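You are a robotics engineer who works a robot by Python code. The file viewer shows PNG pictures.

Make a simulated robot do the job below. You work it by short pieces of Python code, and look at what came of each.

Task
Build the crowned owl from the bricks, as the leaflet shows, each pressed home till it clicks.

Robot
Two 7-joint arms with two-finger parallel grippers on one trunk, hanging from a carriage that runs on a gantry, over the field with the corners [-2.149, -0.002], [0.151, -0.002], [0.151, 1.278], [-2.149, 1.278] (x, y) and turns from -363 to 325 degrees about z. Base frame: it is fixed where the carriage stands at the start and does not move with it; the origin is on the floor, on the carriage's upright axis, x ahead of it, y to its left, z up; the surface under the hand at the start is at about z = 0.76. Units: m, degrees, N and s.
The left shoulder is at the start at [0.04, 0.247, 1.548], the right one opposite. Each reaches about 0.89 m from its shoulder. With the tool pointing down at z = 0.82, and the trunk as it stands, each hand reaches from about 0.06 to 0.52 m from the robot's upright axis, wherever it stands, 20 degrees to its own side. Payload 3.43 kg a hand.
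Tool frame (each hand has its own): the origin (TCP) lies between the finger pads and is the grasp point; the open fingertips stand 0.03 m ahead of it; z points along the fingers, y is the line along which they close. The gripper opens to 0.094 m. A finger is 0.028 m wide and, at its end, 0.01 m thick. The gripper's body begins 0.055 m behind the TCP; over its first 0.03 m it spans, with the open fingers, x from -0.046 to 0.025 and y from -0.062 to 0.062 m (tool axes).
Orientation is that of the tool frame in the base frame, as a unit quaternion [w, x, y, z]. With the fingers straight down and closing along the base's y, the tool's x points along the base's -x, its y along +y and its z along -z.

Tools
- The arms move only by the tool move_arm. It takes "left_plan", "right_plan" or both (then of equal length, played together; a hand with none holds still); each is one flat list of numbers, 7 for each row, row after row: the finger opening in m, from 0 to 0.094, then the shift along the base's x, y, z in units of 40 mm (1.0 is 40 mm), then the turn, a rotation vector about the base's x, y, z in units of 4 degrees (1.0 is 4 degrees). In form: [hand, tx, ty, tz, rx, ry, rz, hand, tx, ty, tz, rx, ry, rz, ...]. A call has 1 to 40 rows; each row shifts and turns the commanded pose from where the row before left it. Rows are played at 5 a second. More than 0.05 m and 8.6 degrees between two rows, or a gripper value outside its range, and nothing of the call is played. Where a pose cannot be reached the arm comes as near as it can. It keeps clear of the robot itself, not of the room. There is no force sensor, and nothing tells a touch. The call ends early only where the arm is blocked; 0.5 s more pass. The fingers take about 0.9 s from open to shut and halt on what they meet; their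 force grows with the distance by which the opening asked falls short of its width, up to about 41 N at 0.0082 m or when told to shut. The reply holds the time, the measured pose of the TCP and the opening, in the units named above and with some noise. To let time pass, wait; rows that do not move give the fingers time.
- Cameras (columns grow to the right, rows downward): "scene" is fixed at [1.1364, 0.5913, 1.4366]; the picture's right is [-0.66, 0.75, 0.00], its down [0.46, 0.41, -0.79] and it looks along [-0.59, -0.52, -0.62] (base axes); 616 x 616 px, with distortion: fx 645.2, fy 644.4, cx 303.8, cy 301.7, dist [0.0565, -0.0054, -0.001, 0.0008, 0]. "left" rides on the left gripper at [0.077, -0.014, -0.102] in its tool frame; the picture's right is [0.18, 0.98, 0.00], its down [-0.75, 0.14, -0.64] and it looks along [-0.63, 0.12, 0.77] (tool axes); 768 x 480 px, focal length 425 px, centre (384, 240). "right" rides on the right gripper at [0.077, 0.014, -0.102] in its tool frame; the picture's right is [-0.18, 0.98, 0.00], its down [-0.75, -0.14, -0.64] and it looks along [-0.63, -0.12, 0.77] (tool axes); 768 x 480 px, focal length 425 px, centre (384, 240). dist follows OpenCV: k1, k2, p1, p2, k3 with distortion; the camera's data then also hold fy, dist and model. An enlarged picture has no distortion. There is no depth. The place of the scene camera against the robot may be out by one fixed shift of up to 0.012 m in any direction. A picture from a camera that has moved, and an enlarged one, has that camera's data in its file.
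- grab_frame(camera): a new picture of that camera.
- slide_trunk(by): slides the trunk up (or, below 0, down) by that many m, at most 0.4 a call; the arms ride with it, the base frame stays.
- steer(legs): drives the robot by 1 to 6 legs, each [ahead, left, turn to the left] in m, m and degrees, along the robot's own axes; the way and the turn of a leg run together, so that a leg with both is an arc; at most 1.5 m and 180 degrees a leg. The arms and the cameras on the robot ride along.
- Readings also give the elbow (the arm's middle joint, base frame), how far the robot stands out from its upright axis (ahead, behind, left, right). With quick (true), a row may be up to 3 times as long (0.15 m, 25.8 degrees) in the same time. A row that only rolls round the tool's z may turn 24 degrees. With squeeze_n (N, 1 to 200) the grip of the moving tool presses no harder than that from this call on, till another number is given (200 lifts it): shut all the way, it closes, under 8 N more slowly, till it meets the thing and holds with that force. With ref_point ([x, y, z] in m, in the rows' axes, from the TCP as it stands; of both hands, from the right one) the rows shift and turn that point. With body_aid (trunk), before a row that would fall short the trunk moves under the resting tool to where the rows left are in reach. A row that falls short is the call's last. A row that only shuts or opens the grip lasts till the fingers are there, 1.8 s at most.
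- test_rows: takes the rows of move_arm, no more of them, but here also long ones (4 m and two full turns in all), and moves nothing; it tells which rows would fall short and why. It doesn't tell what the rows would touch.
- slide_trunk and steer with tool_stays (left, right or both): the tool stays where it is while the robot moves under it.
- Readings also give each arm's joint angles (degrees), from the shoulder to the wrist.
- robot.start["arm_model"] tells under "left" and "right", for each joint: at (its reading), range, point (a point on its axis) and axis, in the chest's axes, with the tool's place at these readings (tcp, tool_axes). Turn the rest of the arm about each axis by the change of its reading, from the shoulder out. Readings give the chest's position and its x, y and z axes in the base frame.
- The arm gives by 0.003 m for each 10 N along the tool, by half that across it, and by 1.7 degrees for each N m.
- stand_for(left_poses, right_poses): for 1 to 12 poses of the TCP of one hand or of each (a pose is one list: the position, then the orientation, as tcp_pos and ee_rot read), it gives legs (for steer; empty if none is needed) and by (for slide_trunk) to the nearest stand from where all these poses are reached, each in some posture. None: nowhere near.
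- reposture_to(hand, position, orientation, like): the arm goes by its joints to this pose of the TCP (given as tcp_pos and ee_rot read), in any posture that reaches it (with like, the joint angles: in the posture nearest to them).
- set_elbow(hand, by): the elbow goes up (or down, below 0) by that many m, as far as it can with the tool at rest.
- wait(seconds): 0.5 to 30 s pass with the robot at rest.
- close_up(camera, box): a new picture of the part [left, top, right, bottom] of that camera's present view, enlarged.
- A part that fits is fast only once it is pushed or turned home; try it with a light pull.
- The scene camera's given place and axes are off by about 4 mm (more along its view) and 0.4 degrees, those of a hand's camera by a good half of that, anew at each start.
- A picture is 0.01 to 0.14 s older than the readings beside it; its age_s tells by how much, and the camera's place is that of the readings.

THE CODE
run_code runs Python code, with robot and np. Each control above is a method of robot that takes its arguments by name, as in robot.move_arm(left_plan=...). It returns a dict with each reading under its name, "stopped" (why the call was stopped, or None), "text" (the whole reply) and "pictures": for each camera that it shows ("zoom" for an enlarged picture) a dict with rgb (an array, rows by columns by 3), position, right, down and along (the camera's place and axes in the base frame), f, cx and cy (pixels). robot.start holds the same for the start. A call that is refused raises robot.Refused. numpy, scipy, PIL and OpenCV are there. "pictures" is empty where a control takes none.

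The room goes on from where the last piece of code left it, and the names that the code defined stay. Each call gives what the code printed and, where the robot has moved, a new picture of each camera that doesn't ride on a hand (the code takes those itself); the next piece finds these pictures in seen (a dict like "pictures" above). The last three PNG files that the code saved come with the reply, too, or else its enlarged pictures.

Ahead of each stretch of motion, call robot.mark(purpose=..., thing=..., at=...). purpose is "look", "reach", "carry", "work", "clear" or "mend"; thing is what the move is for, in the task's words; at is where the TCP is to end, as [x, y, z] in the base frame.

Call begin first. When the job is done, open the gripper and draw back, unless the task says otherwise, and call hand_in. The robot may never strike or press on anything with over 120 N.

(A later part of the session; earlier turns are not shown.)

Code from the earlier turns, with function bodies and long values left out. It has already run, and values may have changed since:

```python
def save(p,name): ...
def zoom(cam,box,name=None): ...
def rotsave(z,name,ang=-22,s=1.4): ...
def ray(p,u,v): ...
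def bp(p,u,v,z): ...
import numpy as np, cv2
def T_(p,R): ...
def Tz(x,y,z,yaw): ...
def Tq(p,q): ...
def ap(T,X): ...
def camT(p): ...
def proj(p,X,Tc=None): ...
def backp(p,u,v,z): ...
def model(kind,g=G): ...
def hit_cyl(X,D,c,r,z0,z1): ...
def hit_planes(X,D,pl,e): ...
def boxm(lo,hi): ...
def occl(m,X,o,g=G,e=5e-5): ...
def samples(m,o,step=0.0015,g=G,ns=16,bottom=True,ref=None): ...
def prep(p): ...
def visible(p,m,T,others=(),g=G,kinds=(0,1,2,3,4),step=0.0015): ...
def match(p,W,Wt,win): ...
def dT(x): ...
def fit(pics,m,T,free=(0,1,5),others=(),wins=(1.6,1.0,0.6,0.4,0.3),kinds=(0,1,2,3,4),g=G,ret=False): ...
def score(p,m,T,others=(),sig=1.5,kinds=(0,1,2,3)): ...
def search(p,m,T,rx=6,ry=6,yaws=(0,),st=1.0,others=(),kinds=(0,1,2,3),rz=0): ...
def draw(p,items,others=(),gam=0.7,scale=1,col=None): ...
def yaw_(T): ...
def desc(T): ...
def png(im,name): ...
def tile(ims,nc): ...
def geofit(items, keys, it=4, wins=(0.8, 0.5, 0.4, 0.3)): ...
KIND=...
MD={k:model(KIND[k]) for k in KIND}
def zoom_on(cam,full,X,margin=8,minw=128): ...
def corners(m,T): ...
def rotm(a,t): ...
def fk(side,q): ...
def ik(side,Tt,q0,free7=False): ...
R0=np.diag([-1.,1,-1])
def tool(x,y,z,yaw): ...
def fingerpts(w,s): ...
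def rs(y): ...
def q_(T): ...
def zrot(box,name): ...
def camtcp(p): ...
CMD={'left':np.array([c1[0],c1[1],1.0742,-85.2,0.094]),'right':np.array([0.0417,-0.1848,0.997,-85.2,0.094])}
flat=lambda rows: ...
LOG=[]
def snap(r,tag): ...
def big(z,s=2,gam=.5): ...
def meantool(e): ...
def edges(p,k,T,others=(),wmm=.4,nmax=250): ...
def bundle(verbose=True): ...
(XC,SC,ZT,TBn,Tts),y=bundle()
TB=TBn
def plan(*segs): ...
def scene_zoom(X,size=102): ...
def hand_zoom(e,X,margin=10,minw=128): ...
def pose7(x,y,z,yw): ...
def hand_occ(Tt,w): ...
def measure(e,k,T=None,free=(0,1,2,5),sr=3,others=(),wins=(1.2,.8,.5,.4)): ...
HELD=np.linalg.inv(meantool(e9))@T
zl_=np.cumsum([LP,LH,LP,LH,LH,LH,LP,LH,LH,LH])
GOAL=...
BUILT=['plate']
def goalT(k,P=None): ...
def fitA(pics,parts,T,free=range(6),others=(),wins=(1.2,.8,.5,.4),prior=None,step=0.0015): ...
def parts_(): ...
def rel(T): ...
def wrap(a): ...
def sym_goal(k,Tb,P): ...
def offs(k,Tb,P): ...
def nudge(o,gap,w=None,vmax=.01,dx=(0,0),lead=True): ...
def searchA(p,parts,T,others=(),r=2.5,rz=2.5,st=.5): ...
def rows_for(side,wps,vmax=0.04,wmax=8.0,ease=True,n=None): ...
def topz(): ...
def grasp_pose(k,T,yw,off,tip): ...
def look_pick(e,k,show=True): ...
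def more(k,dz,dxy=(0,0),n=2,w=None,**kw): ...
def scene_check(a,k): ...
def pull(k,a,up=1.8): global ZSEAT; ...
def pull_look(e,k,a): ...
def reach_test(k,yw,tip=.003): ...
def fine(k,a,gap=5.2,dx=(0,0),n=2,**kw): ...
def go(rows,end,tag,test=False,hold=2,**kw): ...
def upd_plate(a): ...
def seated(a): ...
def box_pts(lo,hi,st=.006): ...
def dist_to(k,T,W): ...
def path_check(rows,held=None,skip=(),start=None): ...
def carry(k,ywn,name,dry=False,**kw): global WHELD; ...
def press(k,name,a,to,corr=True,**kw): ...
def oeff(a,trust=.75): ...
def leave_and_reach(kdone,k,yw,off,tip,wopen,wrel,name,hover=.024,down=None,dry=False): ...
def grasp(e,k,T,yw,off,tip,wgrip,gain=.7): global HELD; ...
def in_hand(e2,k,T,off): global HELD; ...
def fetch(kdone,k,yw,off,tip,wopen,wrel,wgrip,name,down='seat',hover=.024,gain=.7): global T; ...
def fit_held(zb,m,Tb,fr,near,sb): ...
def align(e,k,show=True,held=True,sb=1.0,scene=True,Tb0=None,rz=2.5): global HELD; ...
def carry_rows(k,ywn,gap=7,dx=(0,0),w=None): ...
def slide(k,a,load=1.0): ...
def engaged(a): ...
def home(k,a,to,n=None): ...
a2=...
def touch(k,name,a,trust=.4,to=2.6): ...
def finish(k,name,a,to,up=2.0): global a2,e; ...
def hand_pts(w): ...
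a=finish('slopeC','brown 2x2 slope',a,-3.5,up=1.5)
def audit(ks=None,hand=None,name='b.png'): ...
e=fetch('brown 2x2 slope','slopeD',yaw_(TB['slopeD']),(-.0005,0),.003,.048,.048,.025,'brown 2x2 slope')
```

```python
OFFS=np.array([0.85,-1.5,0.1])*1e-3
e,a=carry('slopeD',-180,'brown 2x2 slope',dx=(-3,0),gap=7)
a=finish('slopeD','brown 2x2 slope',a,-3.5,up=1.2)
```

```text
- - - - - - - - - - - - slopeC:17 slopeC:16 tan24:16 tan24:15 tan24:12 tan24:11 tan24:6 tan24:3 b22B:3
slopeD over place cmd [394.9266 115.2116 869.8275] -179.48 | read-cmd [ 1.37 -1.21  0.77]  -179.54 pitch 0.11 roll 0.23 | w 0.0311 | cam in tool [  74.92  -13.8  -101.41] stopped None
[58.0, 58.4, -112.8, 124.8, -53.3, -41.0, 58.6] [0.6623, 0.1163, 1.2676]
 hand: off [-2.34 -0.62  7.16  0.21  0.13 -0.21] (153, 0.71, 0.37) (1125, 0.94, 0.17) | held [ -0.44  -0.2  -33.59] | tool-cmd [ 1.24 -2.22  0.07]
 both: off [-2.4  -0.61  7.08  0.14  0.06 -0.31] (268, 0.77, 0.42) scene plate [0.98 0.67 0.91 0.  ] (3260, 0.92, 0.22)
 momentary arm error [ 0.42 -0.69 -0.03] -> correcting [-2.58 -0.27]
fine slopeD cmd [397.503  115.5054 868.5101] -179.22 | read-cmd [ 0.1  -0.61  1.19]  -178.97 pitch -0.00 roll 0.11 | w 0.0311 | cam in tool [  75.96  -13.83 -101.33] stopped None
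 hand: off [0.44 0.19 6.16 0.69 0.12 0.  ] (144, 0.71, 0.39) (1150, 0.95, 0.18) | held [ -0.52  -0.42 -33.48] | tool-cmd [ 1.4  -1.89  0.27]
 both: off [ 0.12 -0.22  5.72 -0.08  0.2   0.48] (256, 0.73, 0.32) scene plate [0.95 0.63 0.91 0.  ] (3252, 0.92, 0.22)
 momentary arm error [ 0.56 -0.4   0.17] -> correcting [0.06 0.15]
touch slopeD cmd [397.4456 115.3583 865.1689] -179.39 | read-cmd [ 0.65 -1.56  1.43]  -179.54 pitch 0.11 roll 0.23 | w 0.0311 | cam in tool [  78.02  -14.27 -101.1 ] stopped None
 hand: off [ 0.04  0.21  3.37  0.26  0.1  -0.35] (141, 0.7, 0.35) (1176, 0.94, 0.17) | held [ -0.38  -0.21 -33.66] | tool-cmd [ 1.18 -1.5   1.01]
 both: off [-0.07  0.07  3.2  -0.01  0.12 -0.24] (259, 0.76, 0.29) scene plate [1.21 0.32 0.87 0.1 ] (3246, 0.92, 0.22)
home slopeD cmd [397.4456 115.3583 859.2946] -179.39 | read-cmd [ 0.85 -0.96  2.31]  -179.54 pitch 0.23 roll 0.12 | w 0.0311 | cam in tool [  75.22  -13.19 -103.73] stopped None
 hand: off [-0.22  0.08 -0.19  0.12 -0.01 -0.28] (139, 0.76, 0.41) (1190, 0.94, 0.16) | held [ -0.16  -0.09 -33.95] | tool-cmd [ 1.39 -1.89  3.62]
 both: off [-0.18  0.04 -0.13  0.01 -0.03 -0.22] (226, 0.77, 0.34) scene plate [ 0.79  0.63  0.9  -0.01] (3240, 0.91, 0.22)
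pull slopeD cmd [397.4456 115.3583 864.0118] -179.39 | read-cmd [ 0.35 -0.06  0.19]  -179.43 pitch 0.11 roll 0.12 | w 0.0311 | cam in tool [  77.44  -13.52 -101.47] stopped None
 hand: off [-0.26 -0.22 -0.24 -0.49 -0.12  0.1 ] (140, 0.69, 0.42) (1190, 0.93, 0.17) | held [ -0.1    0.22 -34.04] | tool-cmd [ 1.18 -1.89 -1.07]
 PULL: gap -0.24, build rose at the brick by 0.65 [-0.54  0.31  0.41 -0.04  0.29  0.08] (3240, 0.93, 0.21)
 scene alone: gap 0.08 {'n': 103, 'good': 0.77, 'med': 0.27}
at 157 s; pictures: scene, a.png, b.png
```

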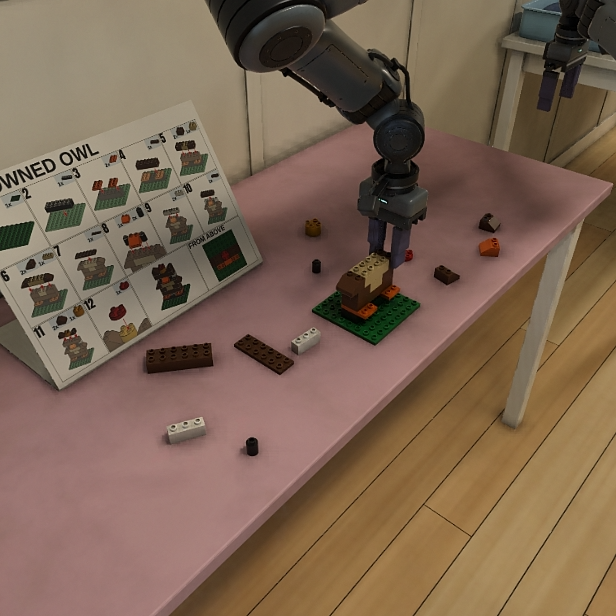

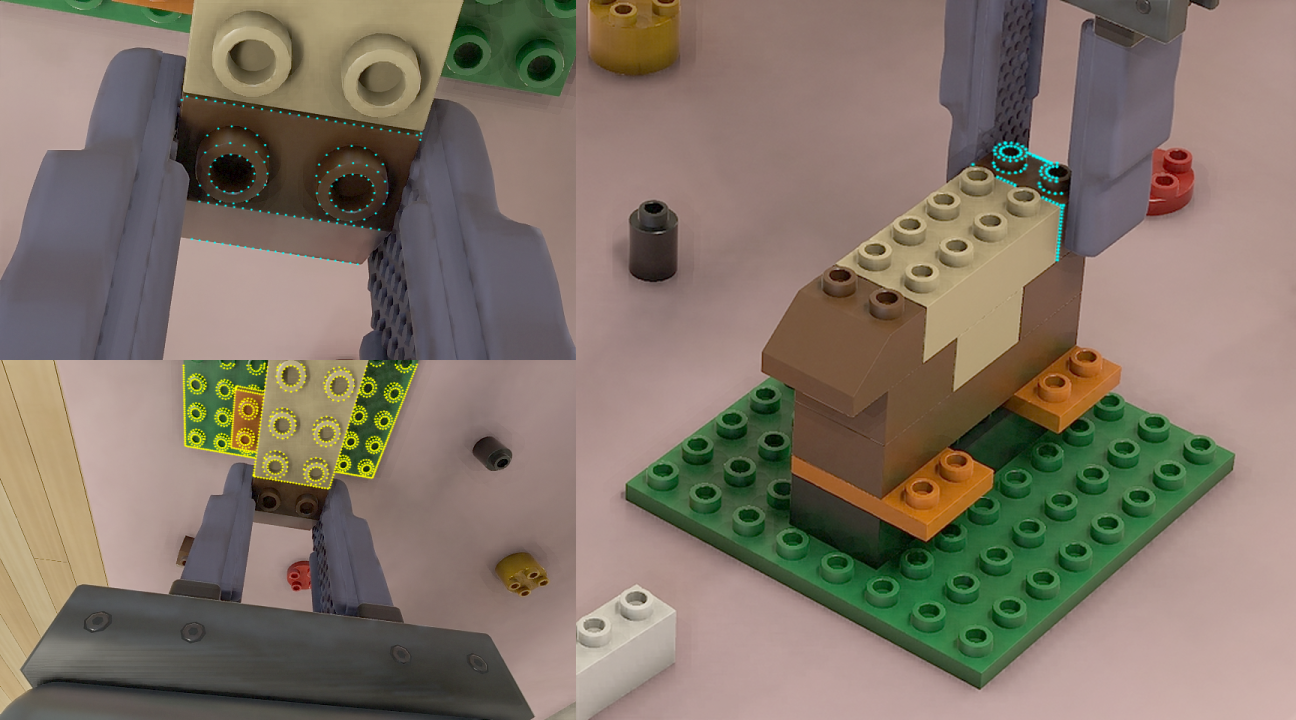

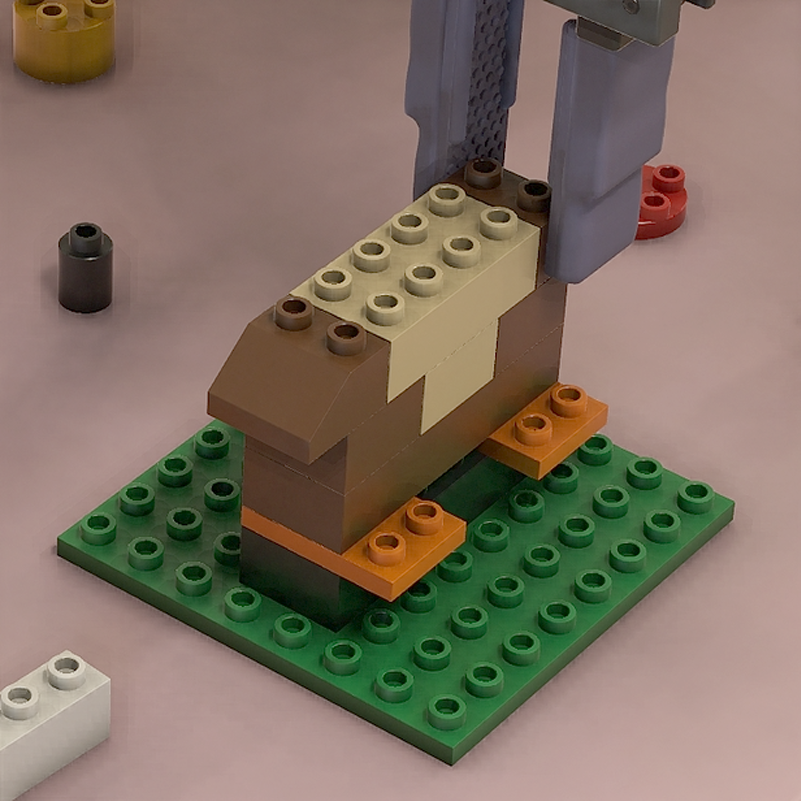

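```python
BUILT.append('slopeD')
e=fetch('brown 2x2 slope','bpl',yaw_(TB['bpl'])-180,(0,0),.0013,.046,.046,.025,'brown 2x6 plate',hover=.016)
audit(['slopeD'])
```

```text
slopeD:7 slopeD:12 slopeD:15 slopeD:14 slopeD:14 tan24:15 tan24:16 slopeC:17 slopeC:17 slopeC:20 - - - - - - whA:13 whA:11
over bpl cmd [637.3657  65.2395 805.9491] -89.43 | read-cmd [-0.57 -0.64  2.85]  -89.35 pitch 0.08 roll 0.24 | w 0.046 | cam in tool [  75.3   -13.72 -100.65] stopped None
[54.6, 76.6, -113.2, 95.4, -32.7, -12.5, 106.7] [0.7176, 0.1993, 1.3131]
 seen xyz(mm) 637.90 64.93 759.97 yaw 90.68 pitch 0.00 roll 0.00 {'n': 681, 'good': 0.92, 'med': 0.24} | map diff [1.2  0.3  1.22 0.11] | in tool [ -1.3    0.98 -48.25]
grip bpl cmd [638.135   66.1626 789.6381] -89.36 | read-cmd [ 0.47 -1.56 -0.04]  -89.35 pitch 0.08 roll 0.24 | w 0.031 | cam in tool [  77.81  -14.49 -101.35] stopped None
 held xyz(mm) 0.47 -0.01 -31.01 yaw 179.78 pitch 0.17 roll 0.20 {'n': 598, 'good': 0.93, 'med': 0.21}
 plate xyz(mm) 446.69 114.04 758.75 yaw 0.59 pitch 0.00 roll 0.00 {'n': 3424, 'good': 0.9, 'med': 0.21}
    slopeD gap 0.06 (181, 0.85, 0.37) with tilt [ 0.06 -0.19 -0.06]
at 164 s; pictures: scene, c.png, b.png
```

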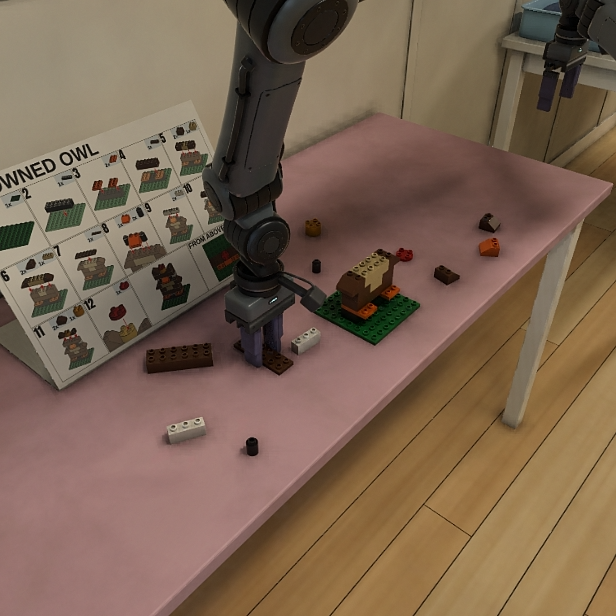

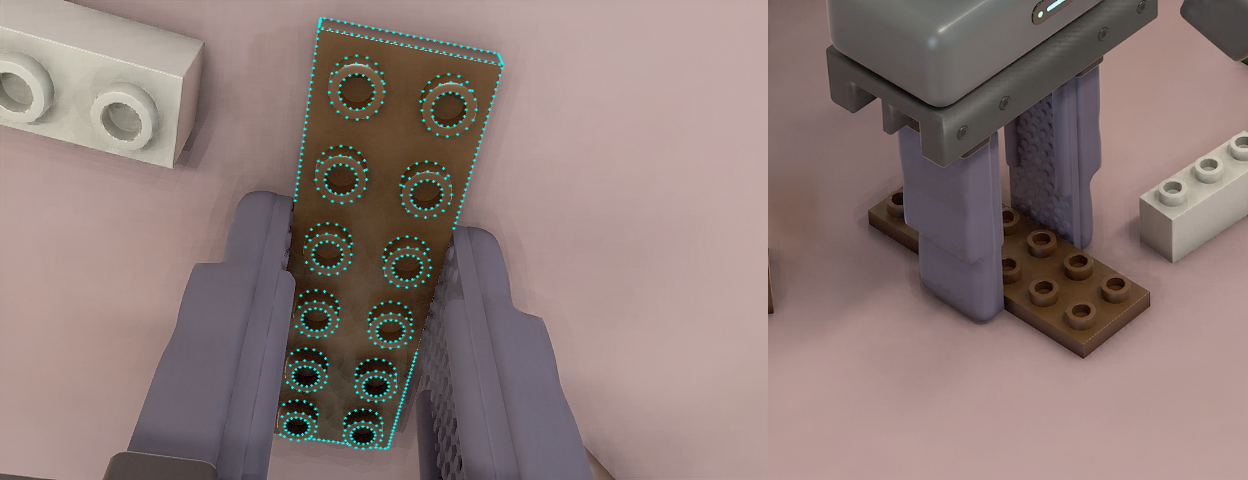

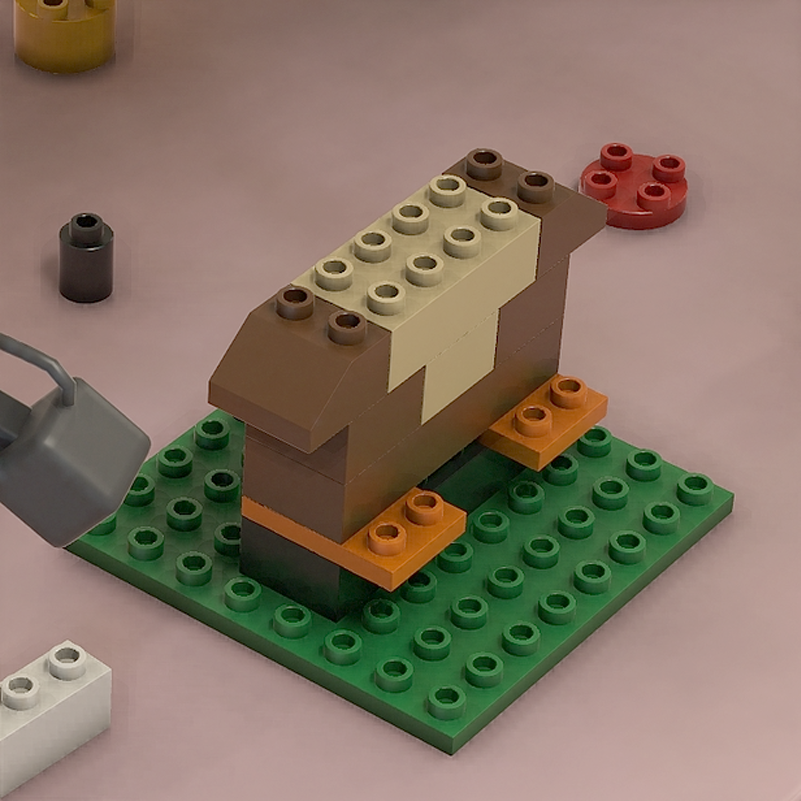

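```python
def home(k,a,to,n=None,w=None):
    c=CMD['left'].copy();z=a['Tt'][2,3]-OFFS[2]-a['o'][2]*1e-3+to*1e-3
    e=go(*plan(([[c[0],c[1],z,c[3],w or c[4]]],dict(n=n or (5 if to<-10 else 4 if to<-6 else 3),ease=False))),'home '+k);a=align(e,k);upd_plate(a);return e,a
def finish(k,name,a,to,up=2.0,w=None):
    global e,a2
    if not a['ok']: print('FIT NOT OK');return a
    if abs(a['o'][:2]).max()>1.5 or a['o'][2]>9.5:
        a['o']=oeff(a,.5);e,a=fine(k,a,gap=5.8)
        if not a['ok'] or abs(a['o'][:2]).max()>1.5: print('STILL OFF');return a
    e,a=touch(k,name,a)
    if not engaged(a) and a['ok'] and abs(a['o'][:2]).max()>.35 and a['o'][2]<4.8: e,a=slide(k,a)
    if not(a['ok'] and a['o'][2]<4.2 and abs(a['o'][:2]).max()<.45): print('NOT ENGAGED');return a
    e,a=home(k,a,to,w=w)
    if seated(a):
        if up: e,a2=pull(k,a,up)
    else: print('NOT SEATED')
    return a
OFFS=np.array([0.95,-1.6,0.1])*1e-3
e,a=carry('bpl',-180,'brown 2x6 plate')
a=finish('bpl','brown 2x6 plate',a,-11.5,up=2.0,w=.0218)
```

```text
whA:14 whA:18 - - - - - - - - - slopeC:19 slopeC:18 slopeC:17 slopeC:16 slopeC:15 slopeC:7 slopeC:3
bpl over place cmd [446.2088 115.6343 886.2569] -179.19 | read-cmd [-1.51 -0.83  1.14]  -179.08 pitch -0.00 roll 0.23 | w 0.031 | cam in tool [  77.73  -13.65 -101.06] stopped None
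[57.7, 70.0, -110.8, 127.2, -50.2, -37.8, 48.3] [0.6977, 0.1669, 1.2992]
 hand: off [-0.66 -0.57  7.54  0.03 -0.02 -0.01] (596, 0.88, 0.24) (1175, 0.94, 0.25) | held [  0.35  -0.05 -30.86] | tool-cmd [ 0.12 -2.15  0.5 ]
 both: off [-0.88 -0.62  7.2   0.03  0.27 -0.05] (1012, 0.89, 0.24) scene plate [0.96 0.6  0.89 0.01] (2841, 0.91, 0.22)
 momentary arm error [-0.8  -0.55  0.4 ] -> correcting [-0.45 -0.37]
touch bpl cmd [446.6545 116.0094 881.485 ] -179.17 | read-cmd [-0.45 -0.81  2.62]  -179.08 pitch -0.12 roll 0.46 | w 0.031 | cam in tool [ 78.33 -13.35 -99.77] stopped None
 hand: off [ 0.14  0.02  3.49 -0.11  0.29  0.03] (596, 0.89, 0.23) (1159, 0.94, 0.22) | held [  0.36  -0.05 -30.86] | tool-cmd [ 0.69 -1.85  1.21]
 both: off [ 0.19  0.06  3.6  -0.09  0.15  0.07] (1013, 0.87, 0.3) scene plate [1.37 0.65 0.82 0.01] (2789, 0.9, 0.22)
home bpl cmd [446.6545 116.0094 867.554 ] -179.17 | read-cmd [-0.75 -0.71 12.95]  -179.20 pitch -0.12 roll 0.46 | w 0.0304 | cam in tool [  77.6   -13.61 -100.77] stopped None
 hand: off [-0.04 -0.03 -0.02  0.13  0.13 -0.  ] (592, 0.88, 0.23) (1151, 0.94, 0.21) | held [  0.42  -0.07 -30.74] | tool-cmd [ 1.05 -1.81 11.51]
 both: off [ 0.03 -0.    0.08  0.14  0.04  0.02] (973, 0.89, 0.24) scene plate [0.81 0.56 0.84 0.  ] (2770, 0.92, 0.22)
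pull bpl cmd [446.6545 116.0094 880.9661] -179.17 | read-cmd [ 1.25 -0.71  0.53]  -179.08 pitch -0.12 roll 0.46 | w 0.0304 | cam in tool [  75.74  -14.27 -102.07] stopped None
 hand: off [0.07 0.06 0.15 0.09 0.04 0.01] (592, 0.9, 0.21) (1152, 0.94, 0.21) | held [  0.32  -0.09 -30.62] | tool-cmd [ 1.   -1.75 -1.85]
 PULL: gap 0.15, build rose at the brick by 1.82 [ 1.28  0.83  1.82  0.03 -0.08  0.12] (2872, 0.88, 0.22)
 scene alone: gap 0.08 {'n': 431, 'good': 0.88, 'med': 0.23}
at 172 s; pictures: scene, a.png, b.png
```

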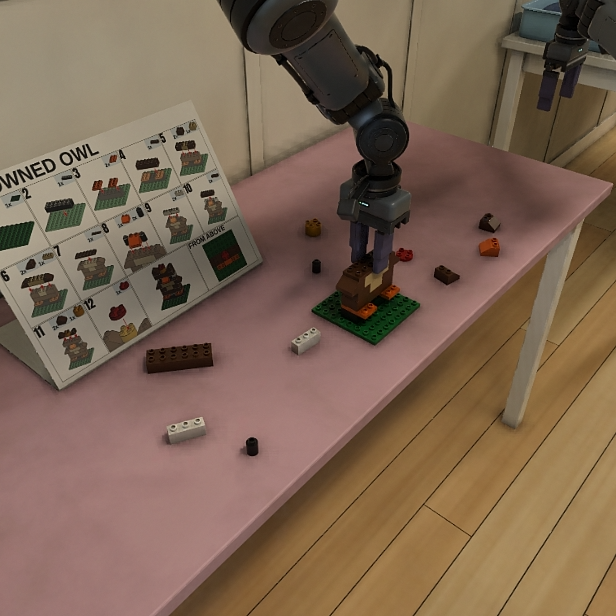

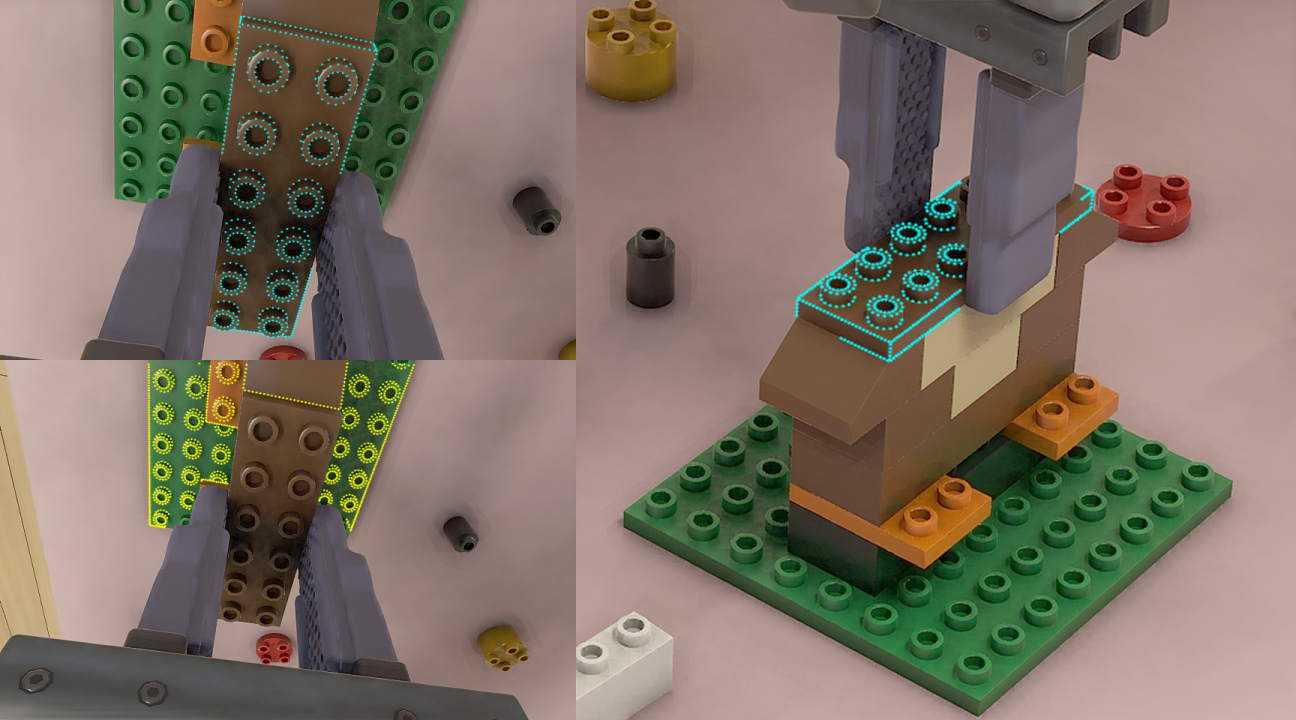

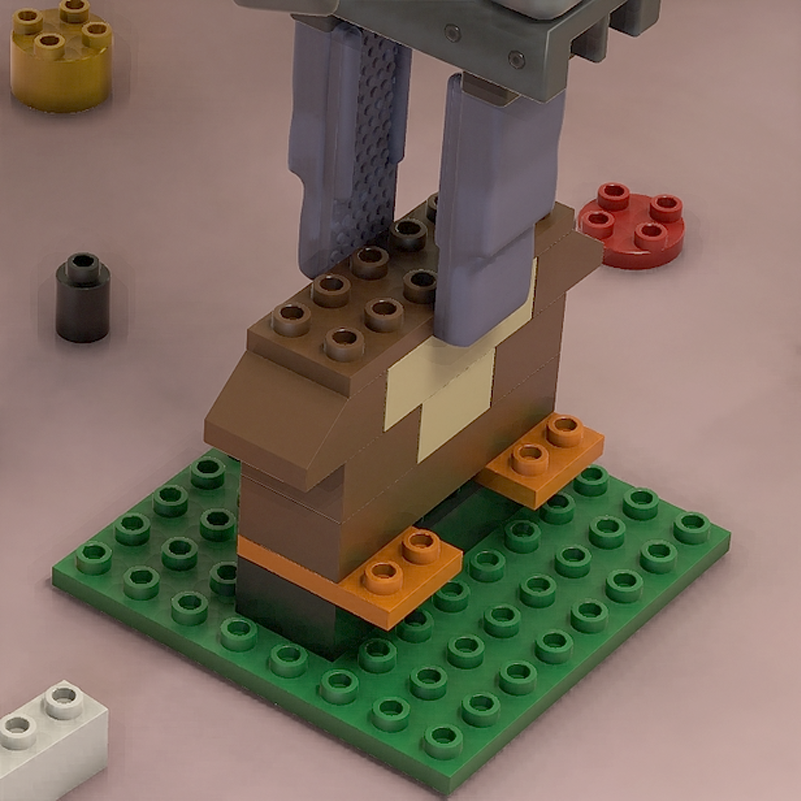

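```python
BUILT.append('bpl')
e=fetch('brown 2x6 plate','oslope',yaw_(TB['oslope'])-180,(-.005,0),.0058,.048,.044,.025,'orange slope')
audit(['bpl'])
carry('oslope',-90,'orange slope',dry=True)
```

```text
bpl:6 bpl:11 bpl:14 - - - - - - - oslope:18 oslope:13
over oslope cmd [158.2127 186.9691 818.4491] -234.7 | read-cmd [ 0.69 -0.27  1.15]  125.38 pitch -0.20 roll 0.11 | w 0.0475 | cam in tool [  77.47  -12.86 -101.8 ] stopped None
[54.5, 5.3, -121.2, 104.5, -65.2, -42.6, 47.2] [0.3888, 0.0241, 1.1768]
 seen xyz(mm) 161.41 182.23 759.17 yaw -54.48 pitch 0.00 roll 0.00 {'n': 224, 'good': 0.66, 'med': 0.51} | map diff [-1.14  0.02  0.42  0.22] | in tool [ -5.13   0.03 -60.32]
grip oslope cmd [158.1156 186.986  794.2385] -234.51 | read-cmd [ 0.58 -0.89  1.16]  125.38 pitch -0.20 roll 0.11 | w 0.031 | cam in tool [  77.2   -14.03 -101.1 ] stopped None
 held xyz(mm) -5.40 0.04 -35.49 yaw 179.84 pitch -0.10 roll 0.05 {'n': 175, 'good': 0.73, 'med': 0.32}
 plate xyz(mm) 447.00 114.12 758.75 yaw 0.70 pitch 0.00 roll 0.00 {'n': 3488, 'good': 0.91, 'med': 0.22}
       bpl gap 0.00 (651, 0.87, 0.25) with tilt [-0.   -0.01 -0.04]
- - - - - - - - - - - - - - - - - - - - bpl:19 bpl:18 bpl:17 bpl:16 bpl:15 bpl:7 bpl:3
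every row is in reach
at 178 s; pictures: scene, c.png, b.png
```

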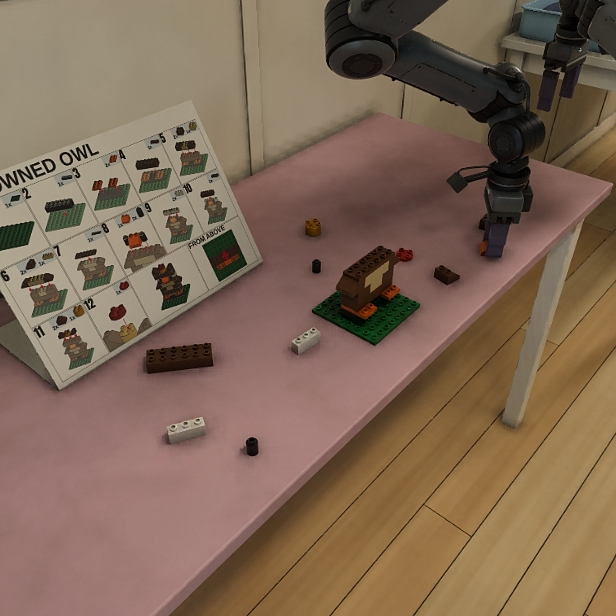

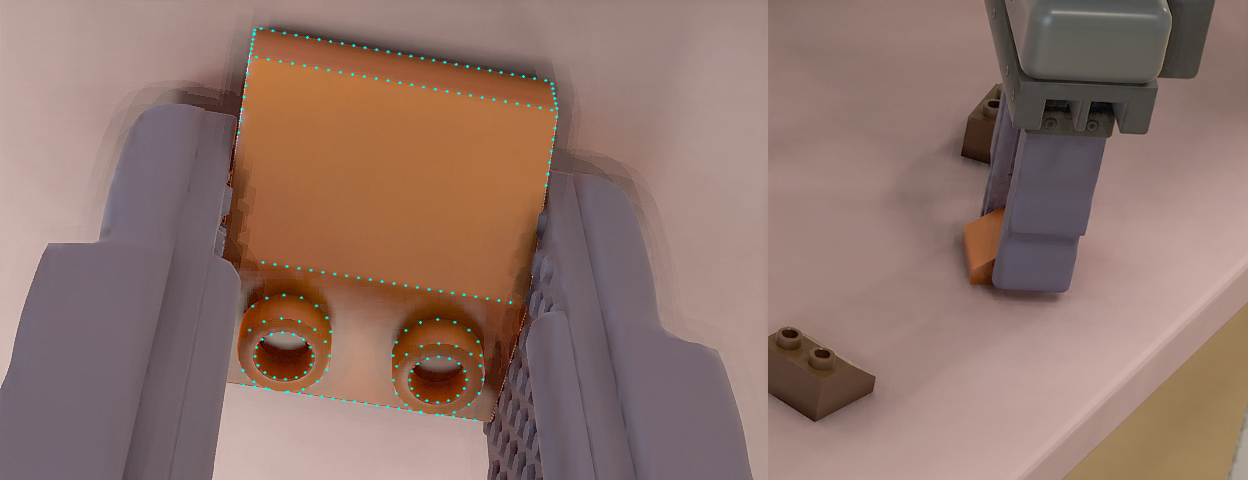

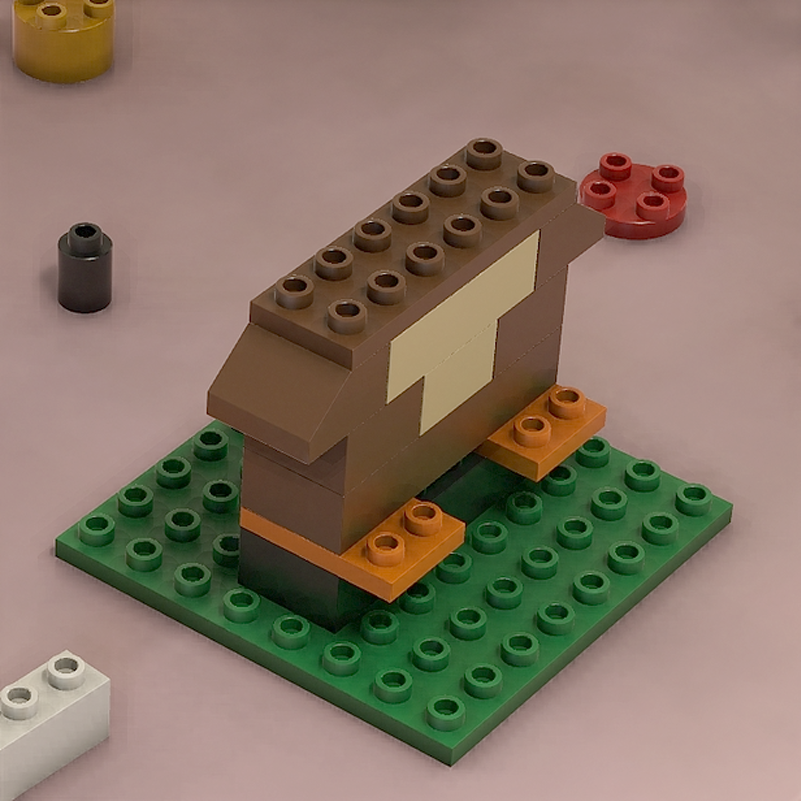

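```python
e,a=carry('oslope',-90,'orange slope')
a=finish('oslope','orange slope',a,-3.5,up=1.0)
```

```text
- - - - - - - - - - - - - - - - - - - - bpl:19 bpl:18 bpl:17 bpl:16 bpl:15 bpl:7 bpl:3
oslope over place cmd [445.8955 126.3224 897.1401] -89.14 | read-cmd [ 0.7  -0.92  1.46]  -89.35 pitch 0.16 roll 0.16 | w 0.031 | cam in tool [  76.17  -15.56 -100.83] stopped None
[59.5, 71.1, -112.5, 129.8, -51.7, -38.5, 140.0] [0.7005, 0.1674, 1.3083]
 hand: off [ 0.62  0.51  6.83  0.11 -0.11 -0.11] (175, 0.81, 0.31) (1642, 0.9, 0.26) | held [ -5.36   0.02 -35.52] | tool-cmd [ 1.48 -1.15 -0.06]
 both: off [ 0.56  0.65  7.17 -0.14 -0.   -0.21] (262, 0.79, 0.42) scene plate [1.11 0.76 1.05 0.  ] (3036, 0.91, 0.23)
 momentary arm error [ 0.56  0.48 -0.16] -> correcting [0.37 0.39]
touch oslope cmd [445.533  125.9322 892.7418] -89.03 | read-cmd [ 0.87 -0.83  0.16]  -89.35 pitch 0.16 roll 0.16 | w 0.031 | cam in tool [  76.18  -15.95 -102.93] stopped None
 hand: off [ 0.04 -0.17  3.03  0.14 -0.15 -0.08] (175, 0.79, 0.32) (1629, 0.93, 0.24) | held [ -5.38   0.03 -35.5 ] | tool-cmd [ 1.28 -1.43  0.52]
 both: off [-0.03 -0.05  3.35 -0.12 -0.01 -0.18] (262, 0.78, 0.39) scene plate [0.79 0.57 0.99 0.03] (3012, 0.92, 0.23)
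home oslope cmd [445.533  125.9322 886.475 ] -89.03 | read-cmd [ 1.27 -1.43  4.23]  -89.35 pitch 0.08 roll 0.24 | w 0.031 | cam in tool [  76.73  -15.6  -102.36] stopped None
 hand: off [ 0.01 -0.1   0.03 -0.31 -0.18 -0.1 ] (175, 0.82, 0.27) (1652, 0.91, 0.23) | held [ -5.43  -0.01 -35.27] | tool-cmd [ 1.01 -1.46  3.56]
 both: off [-0.04 -0.03  0.16 -0.35 -0.06 -0.19] (263, 0.87, 0.33) scene plate [1.01 0.67 0.97 0.  ] (2987, 0.91, 0.23)
pull oslope cmd [445.533  125.9322 890.9359] -89.03 | read-cmd [ 0.07 -0.33 -1.04]  -89.35 pitch 0.16 roll 0.16 | w 0.031 | cam in tool [  75.57  -14.86 -103.13] stopped None
 hand: off [-0.01 -0.1   0.1  -0.34 -0.09 -0.14] (176, 0.83, 0.28) (1653, 0.91, 0.24) | held [ -5.42  -0.03 -35.24] | tool-cmd [ 1.04 -1.47 -0.86]
 PULL: gap 0.10, build rose at the brick by 0.66 [-0.02  0.91  0.64  0.08 -0.06  0.03] (2984, 0.92, 0.22)
 scene alone: gap 0.16 {'n': 104, 'good': 0.87, 'med': 0.36}
at 187 s; pictures: scene, a.png, b.png
```

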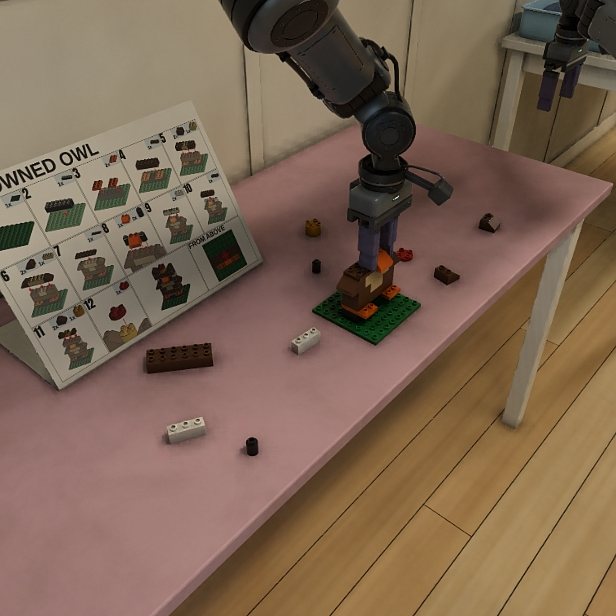

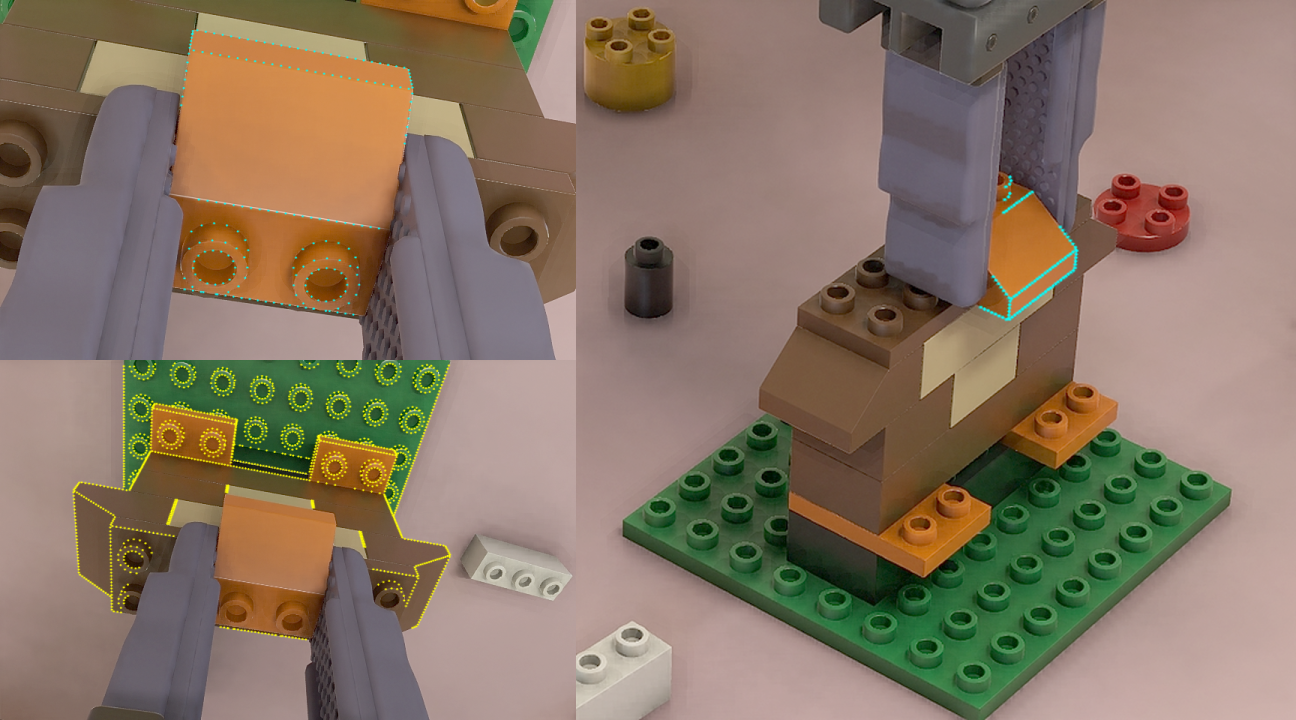

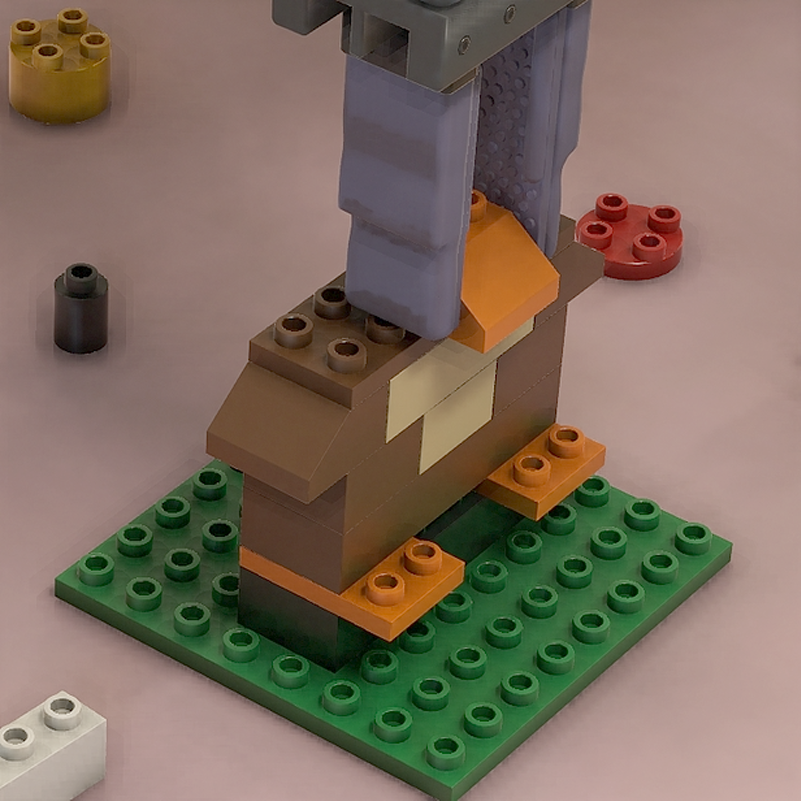

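```python
BUILT.append('oslope')
for k in('eyeA','eyeB'): TB[k]=Tz(*TB[k][:3,3],0)
yw=-180
e=leave_and_reach('orange slope','eyeA',yw,(-.007,0),.0058,.034,.042,'black round 1x1',down=ZSEAT,hover=.022)
T=look_pick(e,'eyeA')
audit(['oslope'])
```

```text
oslope:5 oslope:10 oslope:11 oslope:12 oslope:14 oslope:17 - - - - - - - - - - eyeA:17 eyeA:13
over eyeA cmd [409.3581 -17.4607 816.4491] -180.0 | read-cmd [-0.36 -0.64 -0.35]  -179.89 pitch 0.11 roll 0.23 | w 0.0339 | cam in tool [  77.03  -13.64 -101.3 ] stopped None
[64.6, 47.3, -115.6, 98.6, -47.3, -23.0, 48.6] [0.6165, 0.0603, 1.2676]
 seen xyz(mm) 416.34 -18.13 758.32 yaw 0.00 pitch 0.00 roll 0.00 {'n': 133, 'good': 0.44, 'med': 0.92} | map diff [-0.97  0.93 -0.43  0.  ] | in tool [ -7.35  -0.2  -57.5 ]
 plate xyz(mm) 445.91 114.47 758.75 yaw 0.86 pitch 0.00 roll 0.00 {'n': 3412, 'good': 0.91, 'med': 0.23}
    oslope gap 0.17 (243, 0.79, 0.41) with tilt [ 0.16  0.66 -0.13]
at 192 s; pictures: scene, a.png, b.png
```

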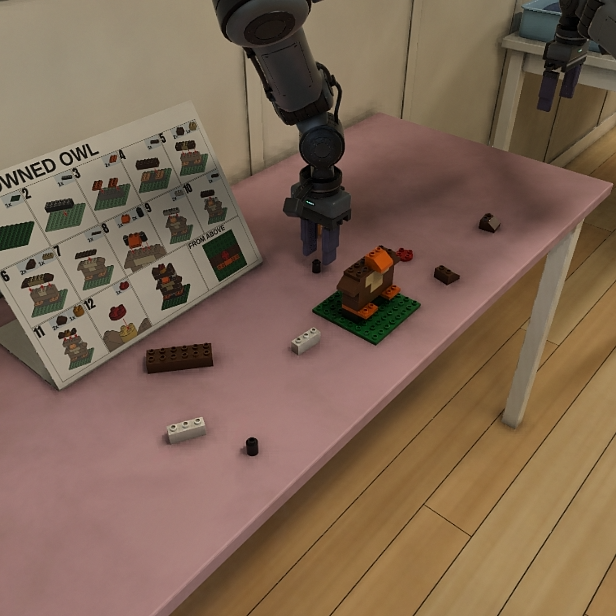

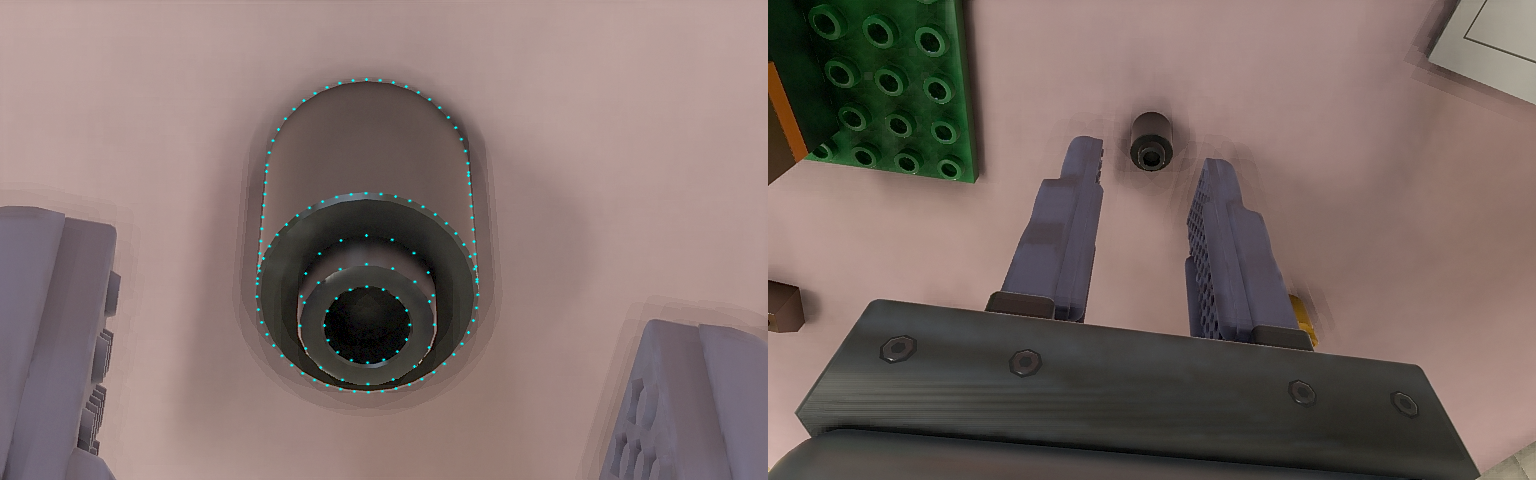

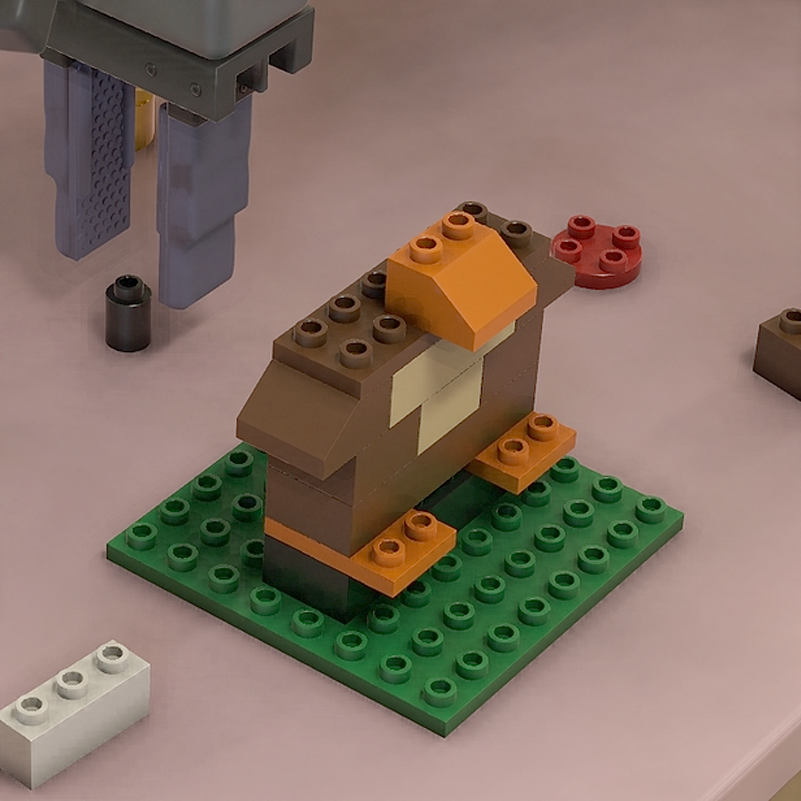

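```python
z=e['Z']['eyeA'];best=None
for r_ in(7.45,7.5,7.55,7.6,7.65,7.7):
    m=dict(MD['eyeA']);m['r']=m['a']=m['b']=r_*1e-3
    T1,i,_=fitA([z],[(m,np.eye(4))],T,(0,1,2),wins=(.5,.4,.3,.25));print(r_,desc(T1),i)
    if best is None or i['good']>best[0]: best=(i['good'],m,T1)
MD['eyeA']=MD['eyeB']=best[1];T=best[2]
def in_hand(e2,k,T,off):
    global HELD
    Tt2=meantool(e2);Hh=np.linalg.inv(Tt2)@T;tcpb=ap(Hh,[off[0],off[1],0]);Hh[1,3]-=tcpb[1];T0=Tt2@Hh
    z=hand_zoom(e2,corners(MD[k],T0));z['occ']=hand_occ(Tt2,e2['w']);one=[(MD[k],np.eye(4))]
    T1=searchA(z,one,T0,r=2,rz=2,st=.4)
    fr=[0,1,2,3,4,5] if KIND[k][1]>1 else [0,1,2,3,4]
    T1,info,_=fitA([z],one,T1,[f for f in fr if f not in(3,4)],wins=(1,.7,.5,.3));T2,info2,_=fitA([z],one,T1,fr,wins=(.6,.5,.4,.3))
    print(' (with tilt)',desc(T_([0,0,0],R0)@np.linalg.inv(Tt2)@T2),info2)
    if KIND[k][1]>1: T1,info=T2,info2
    HELD=np.linalg.inv(Tt2)@T1;e2['hinfo']=info
    print(' held',desc(T_([0,0,0],R0)@HELD),info)
    png(np.hstack([draw(z,[(MD[k],T1)],gam=.55),cv2.resize(big(scene_zoom(T1[:3,3]+[0,0,.01]),1,.6),(480,480))]),'c.png')
e=grasp(e,'eyeA',T,yw,(-.007,0),.0058,.0110,gain=.8)
```

```text
7.45 xyz(mm) 417.30 -17.93 760.27 yaw 0.00 pitch 0.00 roll 0.00 {'n': 134, 'good': 0.46, 'med': 1.02}
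7.5 xyz(mm) 417.11 -17.94 759.90 yaw 0.00 pitch 0.00 roll 0.00 {'n': 134, 'good': 0.46, 'med': 0.98}
7.55 xyz(mm) 417.13 -17.95 759.85 yaw 0.00 pitch 0.00 roll 0.00 {'n': 133, 'good': 0.38, 'med': 1.23}
7.6 xyz(mm) 417.71 -17.87 760.83 yaw 0.00 pitch 0.00 roll 0.00 {'n': 133, 'good': 0.55, 'med': 0.76}
7.65 xyz(mm) 417.34 -17.94 760.19 yaw 0.00 pitch 0.00 roll 0.00 {'n': 133, 'good': 0.53, 'med': 0.75}
7.7 xyz(mm) 417.03 -18.00 759.64 yaw 0.00 pitch 0.00 roll 0.00 {'n': 133, 'good': 0.55, 'med': 0.65}
grip eyeA cmd [410.7854 -17.2177 795.0807] -180.0 | read-cmd [0.61 0.32 0.72]  -179.89 pitch 0.11 roll 0.23 | w 0.0147 | cam in tool [  75.43  -13.55 -100.5 ] stopped None
 (with tilt) xyz(mm) -5.04 0.29 -37.43 yaw 179.91 pitch -1.03 roll -0.24 {'n': 79, 'good': 0.62, 'med': 0.56}
 held xyz(mm) -5.72 -0.04 -35.95 yaw 179.91 pitch 0.07 roll 0.21 {'n': 79, 'good': 0.47, 'med': 0.76}
at 194 s; pictures: scene, c.png
```

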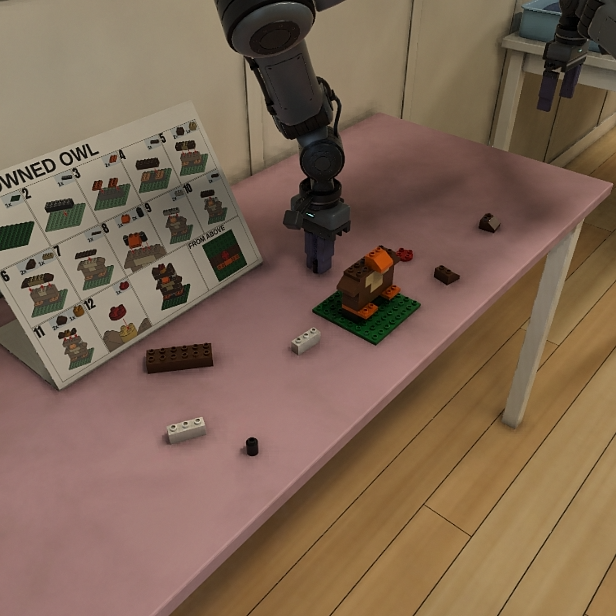

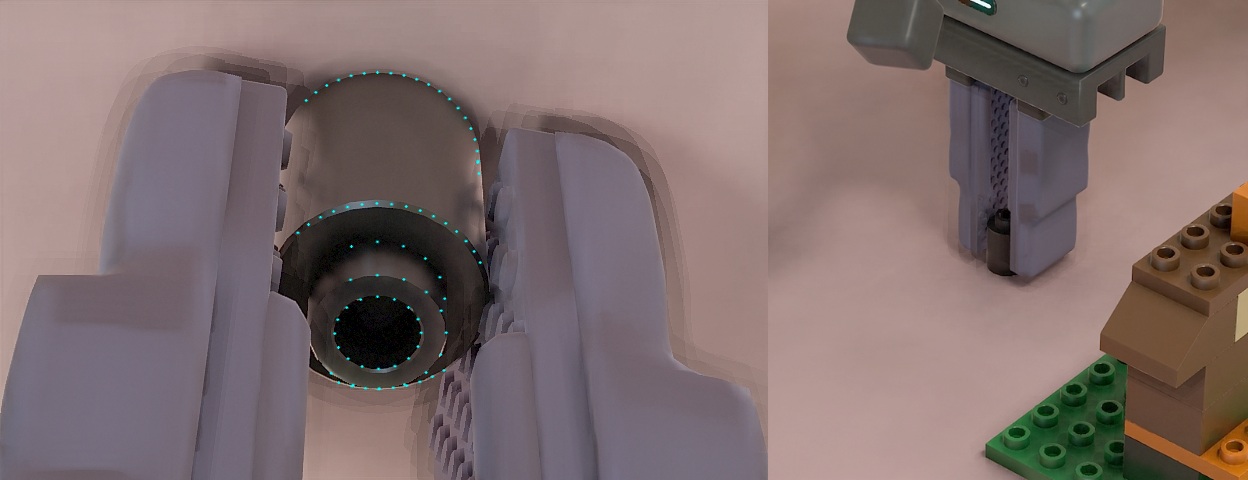

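```python
m=dict(MD['eyeA']);m['r']=m['a']=m['b']=.00768;MD['eyeA']=MD['eyeB']=m
def eye_in_hand(e2,k,x0):
    global HELD
    c=CMD['left'];Tt=meantool(e2);Tt[2,3]=.7*(c[2]+OFFS[2])+.3*Tt[2,3];e2['Tt']=Tt
    p=ap(Tt,[x0,0,0]);T0=Tz(p[0],p[1],ZT,0);z=hand_zoom(e2,corners(MD[k],T0));z['occ']=hand_occ(Tt,e2['w']+.001);one=[(MD[k],np.eye(4))]
    T1=searchA(z,one,T0,r=2.4,rz=0,st=.2);T1,i,_=fitA([z],one,T1,(0,1),wins=(.6,.4,.3,.3));HELD=np.linalg.inv(Tt)@T1
    print(' held',desc(T_([0,0,0],R0)@HELD),i)
    zz=scene_zoom(T1[:3,3]+[0,0,.01]);zz['occ']=z['occ'];Ts=searchA(zz,one,T1,r=1.6,rz=0,st=.2);Ts,i,_=fitA([zz],one,Ts,(0,1),wins=(.6,.4));print(' scene',desc(Ts),i,'hand',desc(T1))
    png(np.hstack([draw(z,[(MD[k],T1)],gam=.55),cv2.resize(draw(zz,[(MD[k],Ts)],gam=.6)[158:458,158:458],(480,480))]),'c.png')
c=CMD['left'].copy();robot.mark(purpose='mend',thing='black round 1x1',at=[float(c[0]-.0019),float(c[1]),float(c[2])])
e=go(*plan(.021,([[c[0]-.0019,c[1],c[2],c[3],.021]],dict(n=2,ease=False)),.011),'regrip')
eye_in_hand(e,'eyeA',.0073)
```

```text
regrip cmd [408.8854 -17.2177 795.0807] -180.0 | read-cmd [-0.49 -0.08  0.32]  -179.89 pitch -0.00 roll 0.23 | w 0.0147 | cam in tool [  76.83  -13.74 -101.76] stopped None
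 held xyz(mm) -8.29 0.07 -36.45 yaw 179.90 pitch 0.01 roll 0.18 {'n': 97, 'good': 0.4, 'med': 0.98}
 scene xyz(mm) 417.35 -18.63 758.75 yaw 0.00 pitch 0.00 roll 0.00 {'n': 74, 'good': 0.74, 'med': 0.43} hand xyz(mm) 416.64 -17.49 758.75 yaw 0.00 pitch 0.00 roll 0.00
at 196 s; pictures: scene, c.png
```

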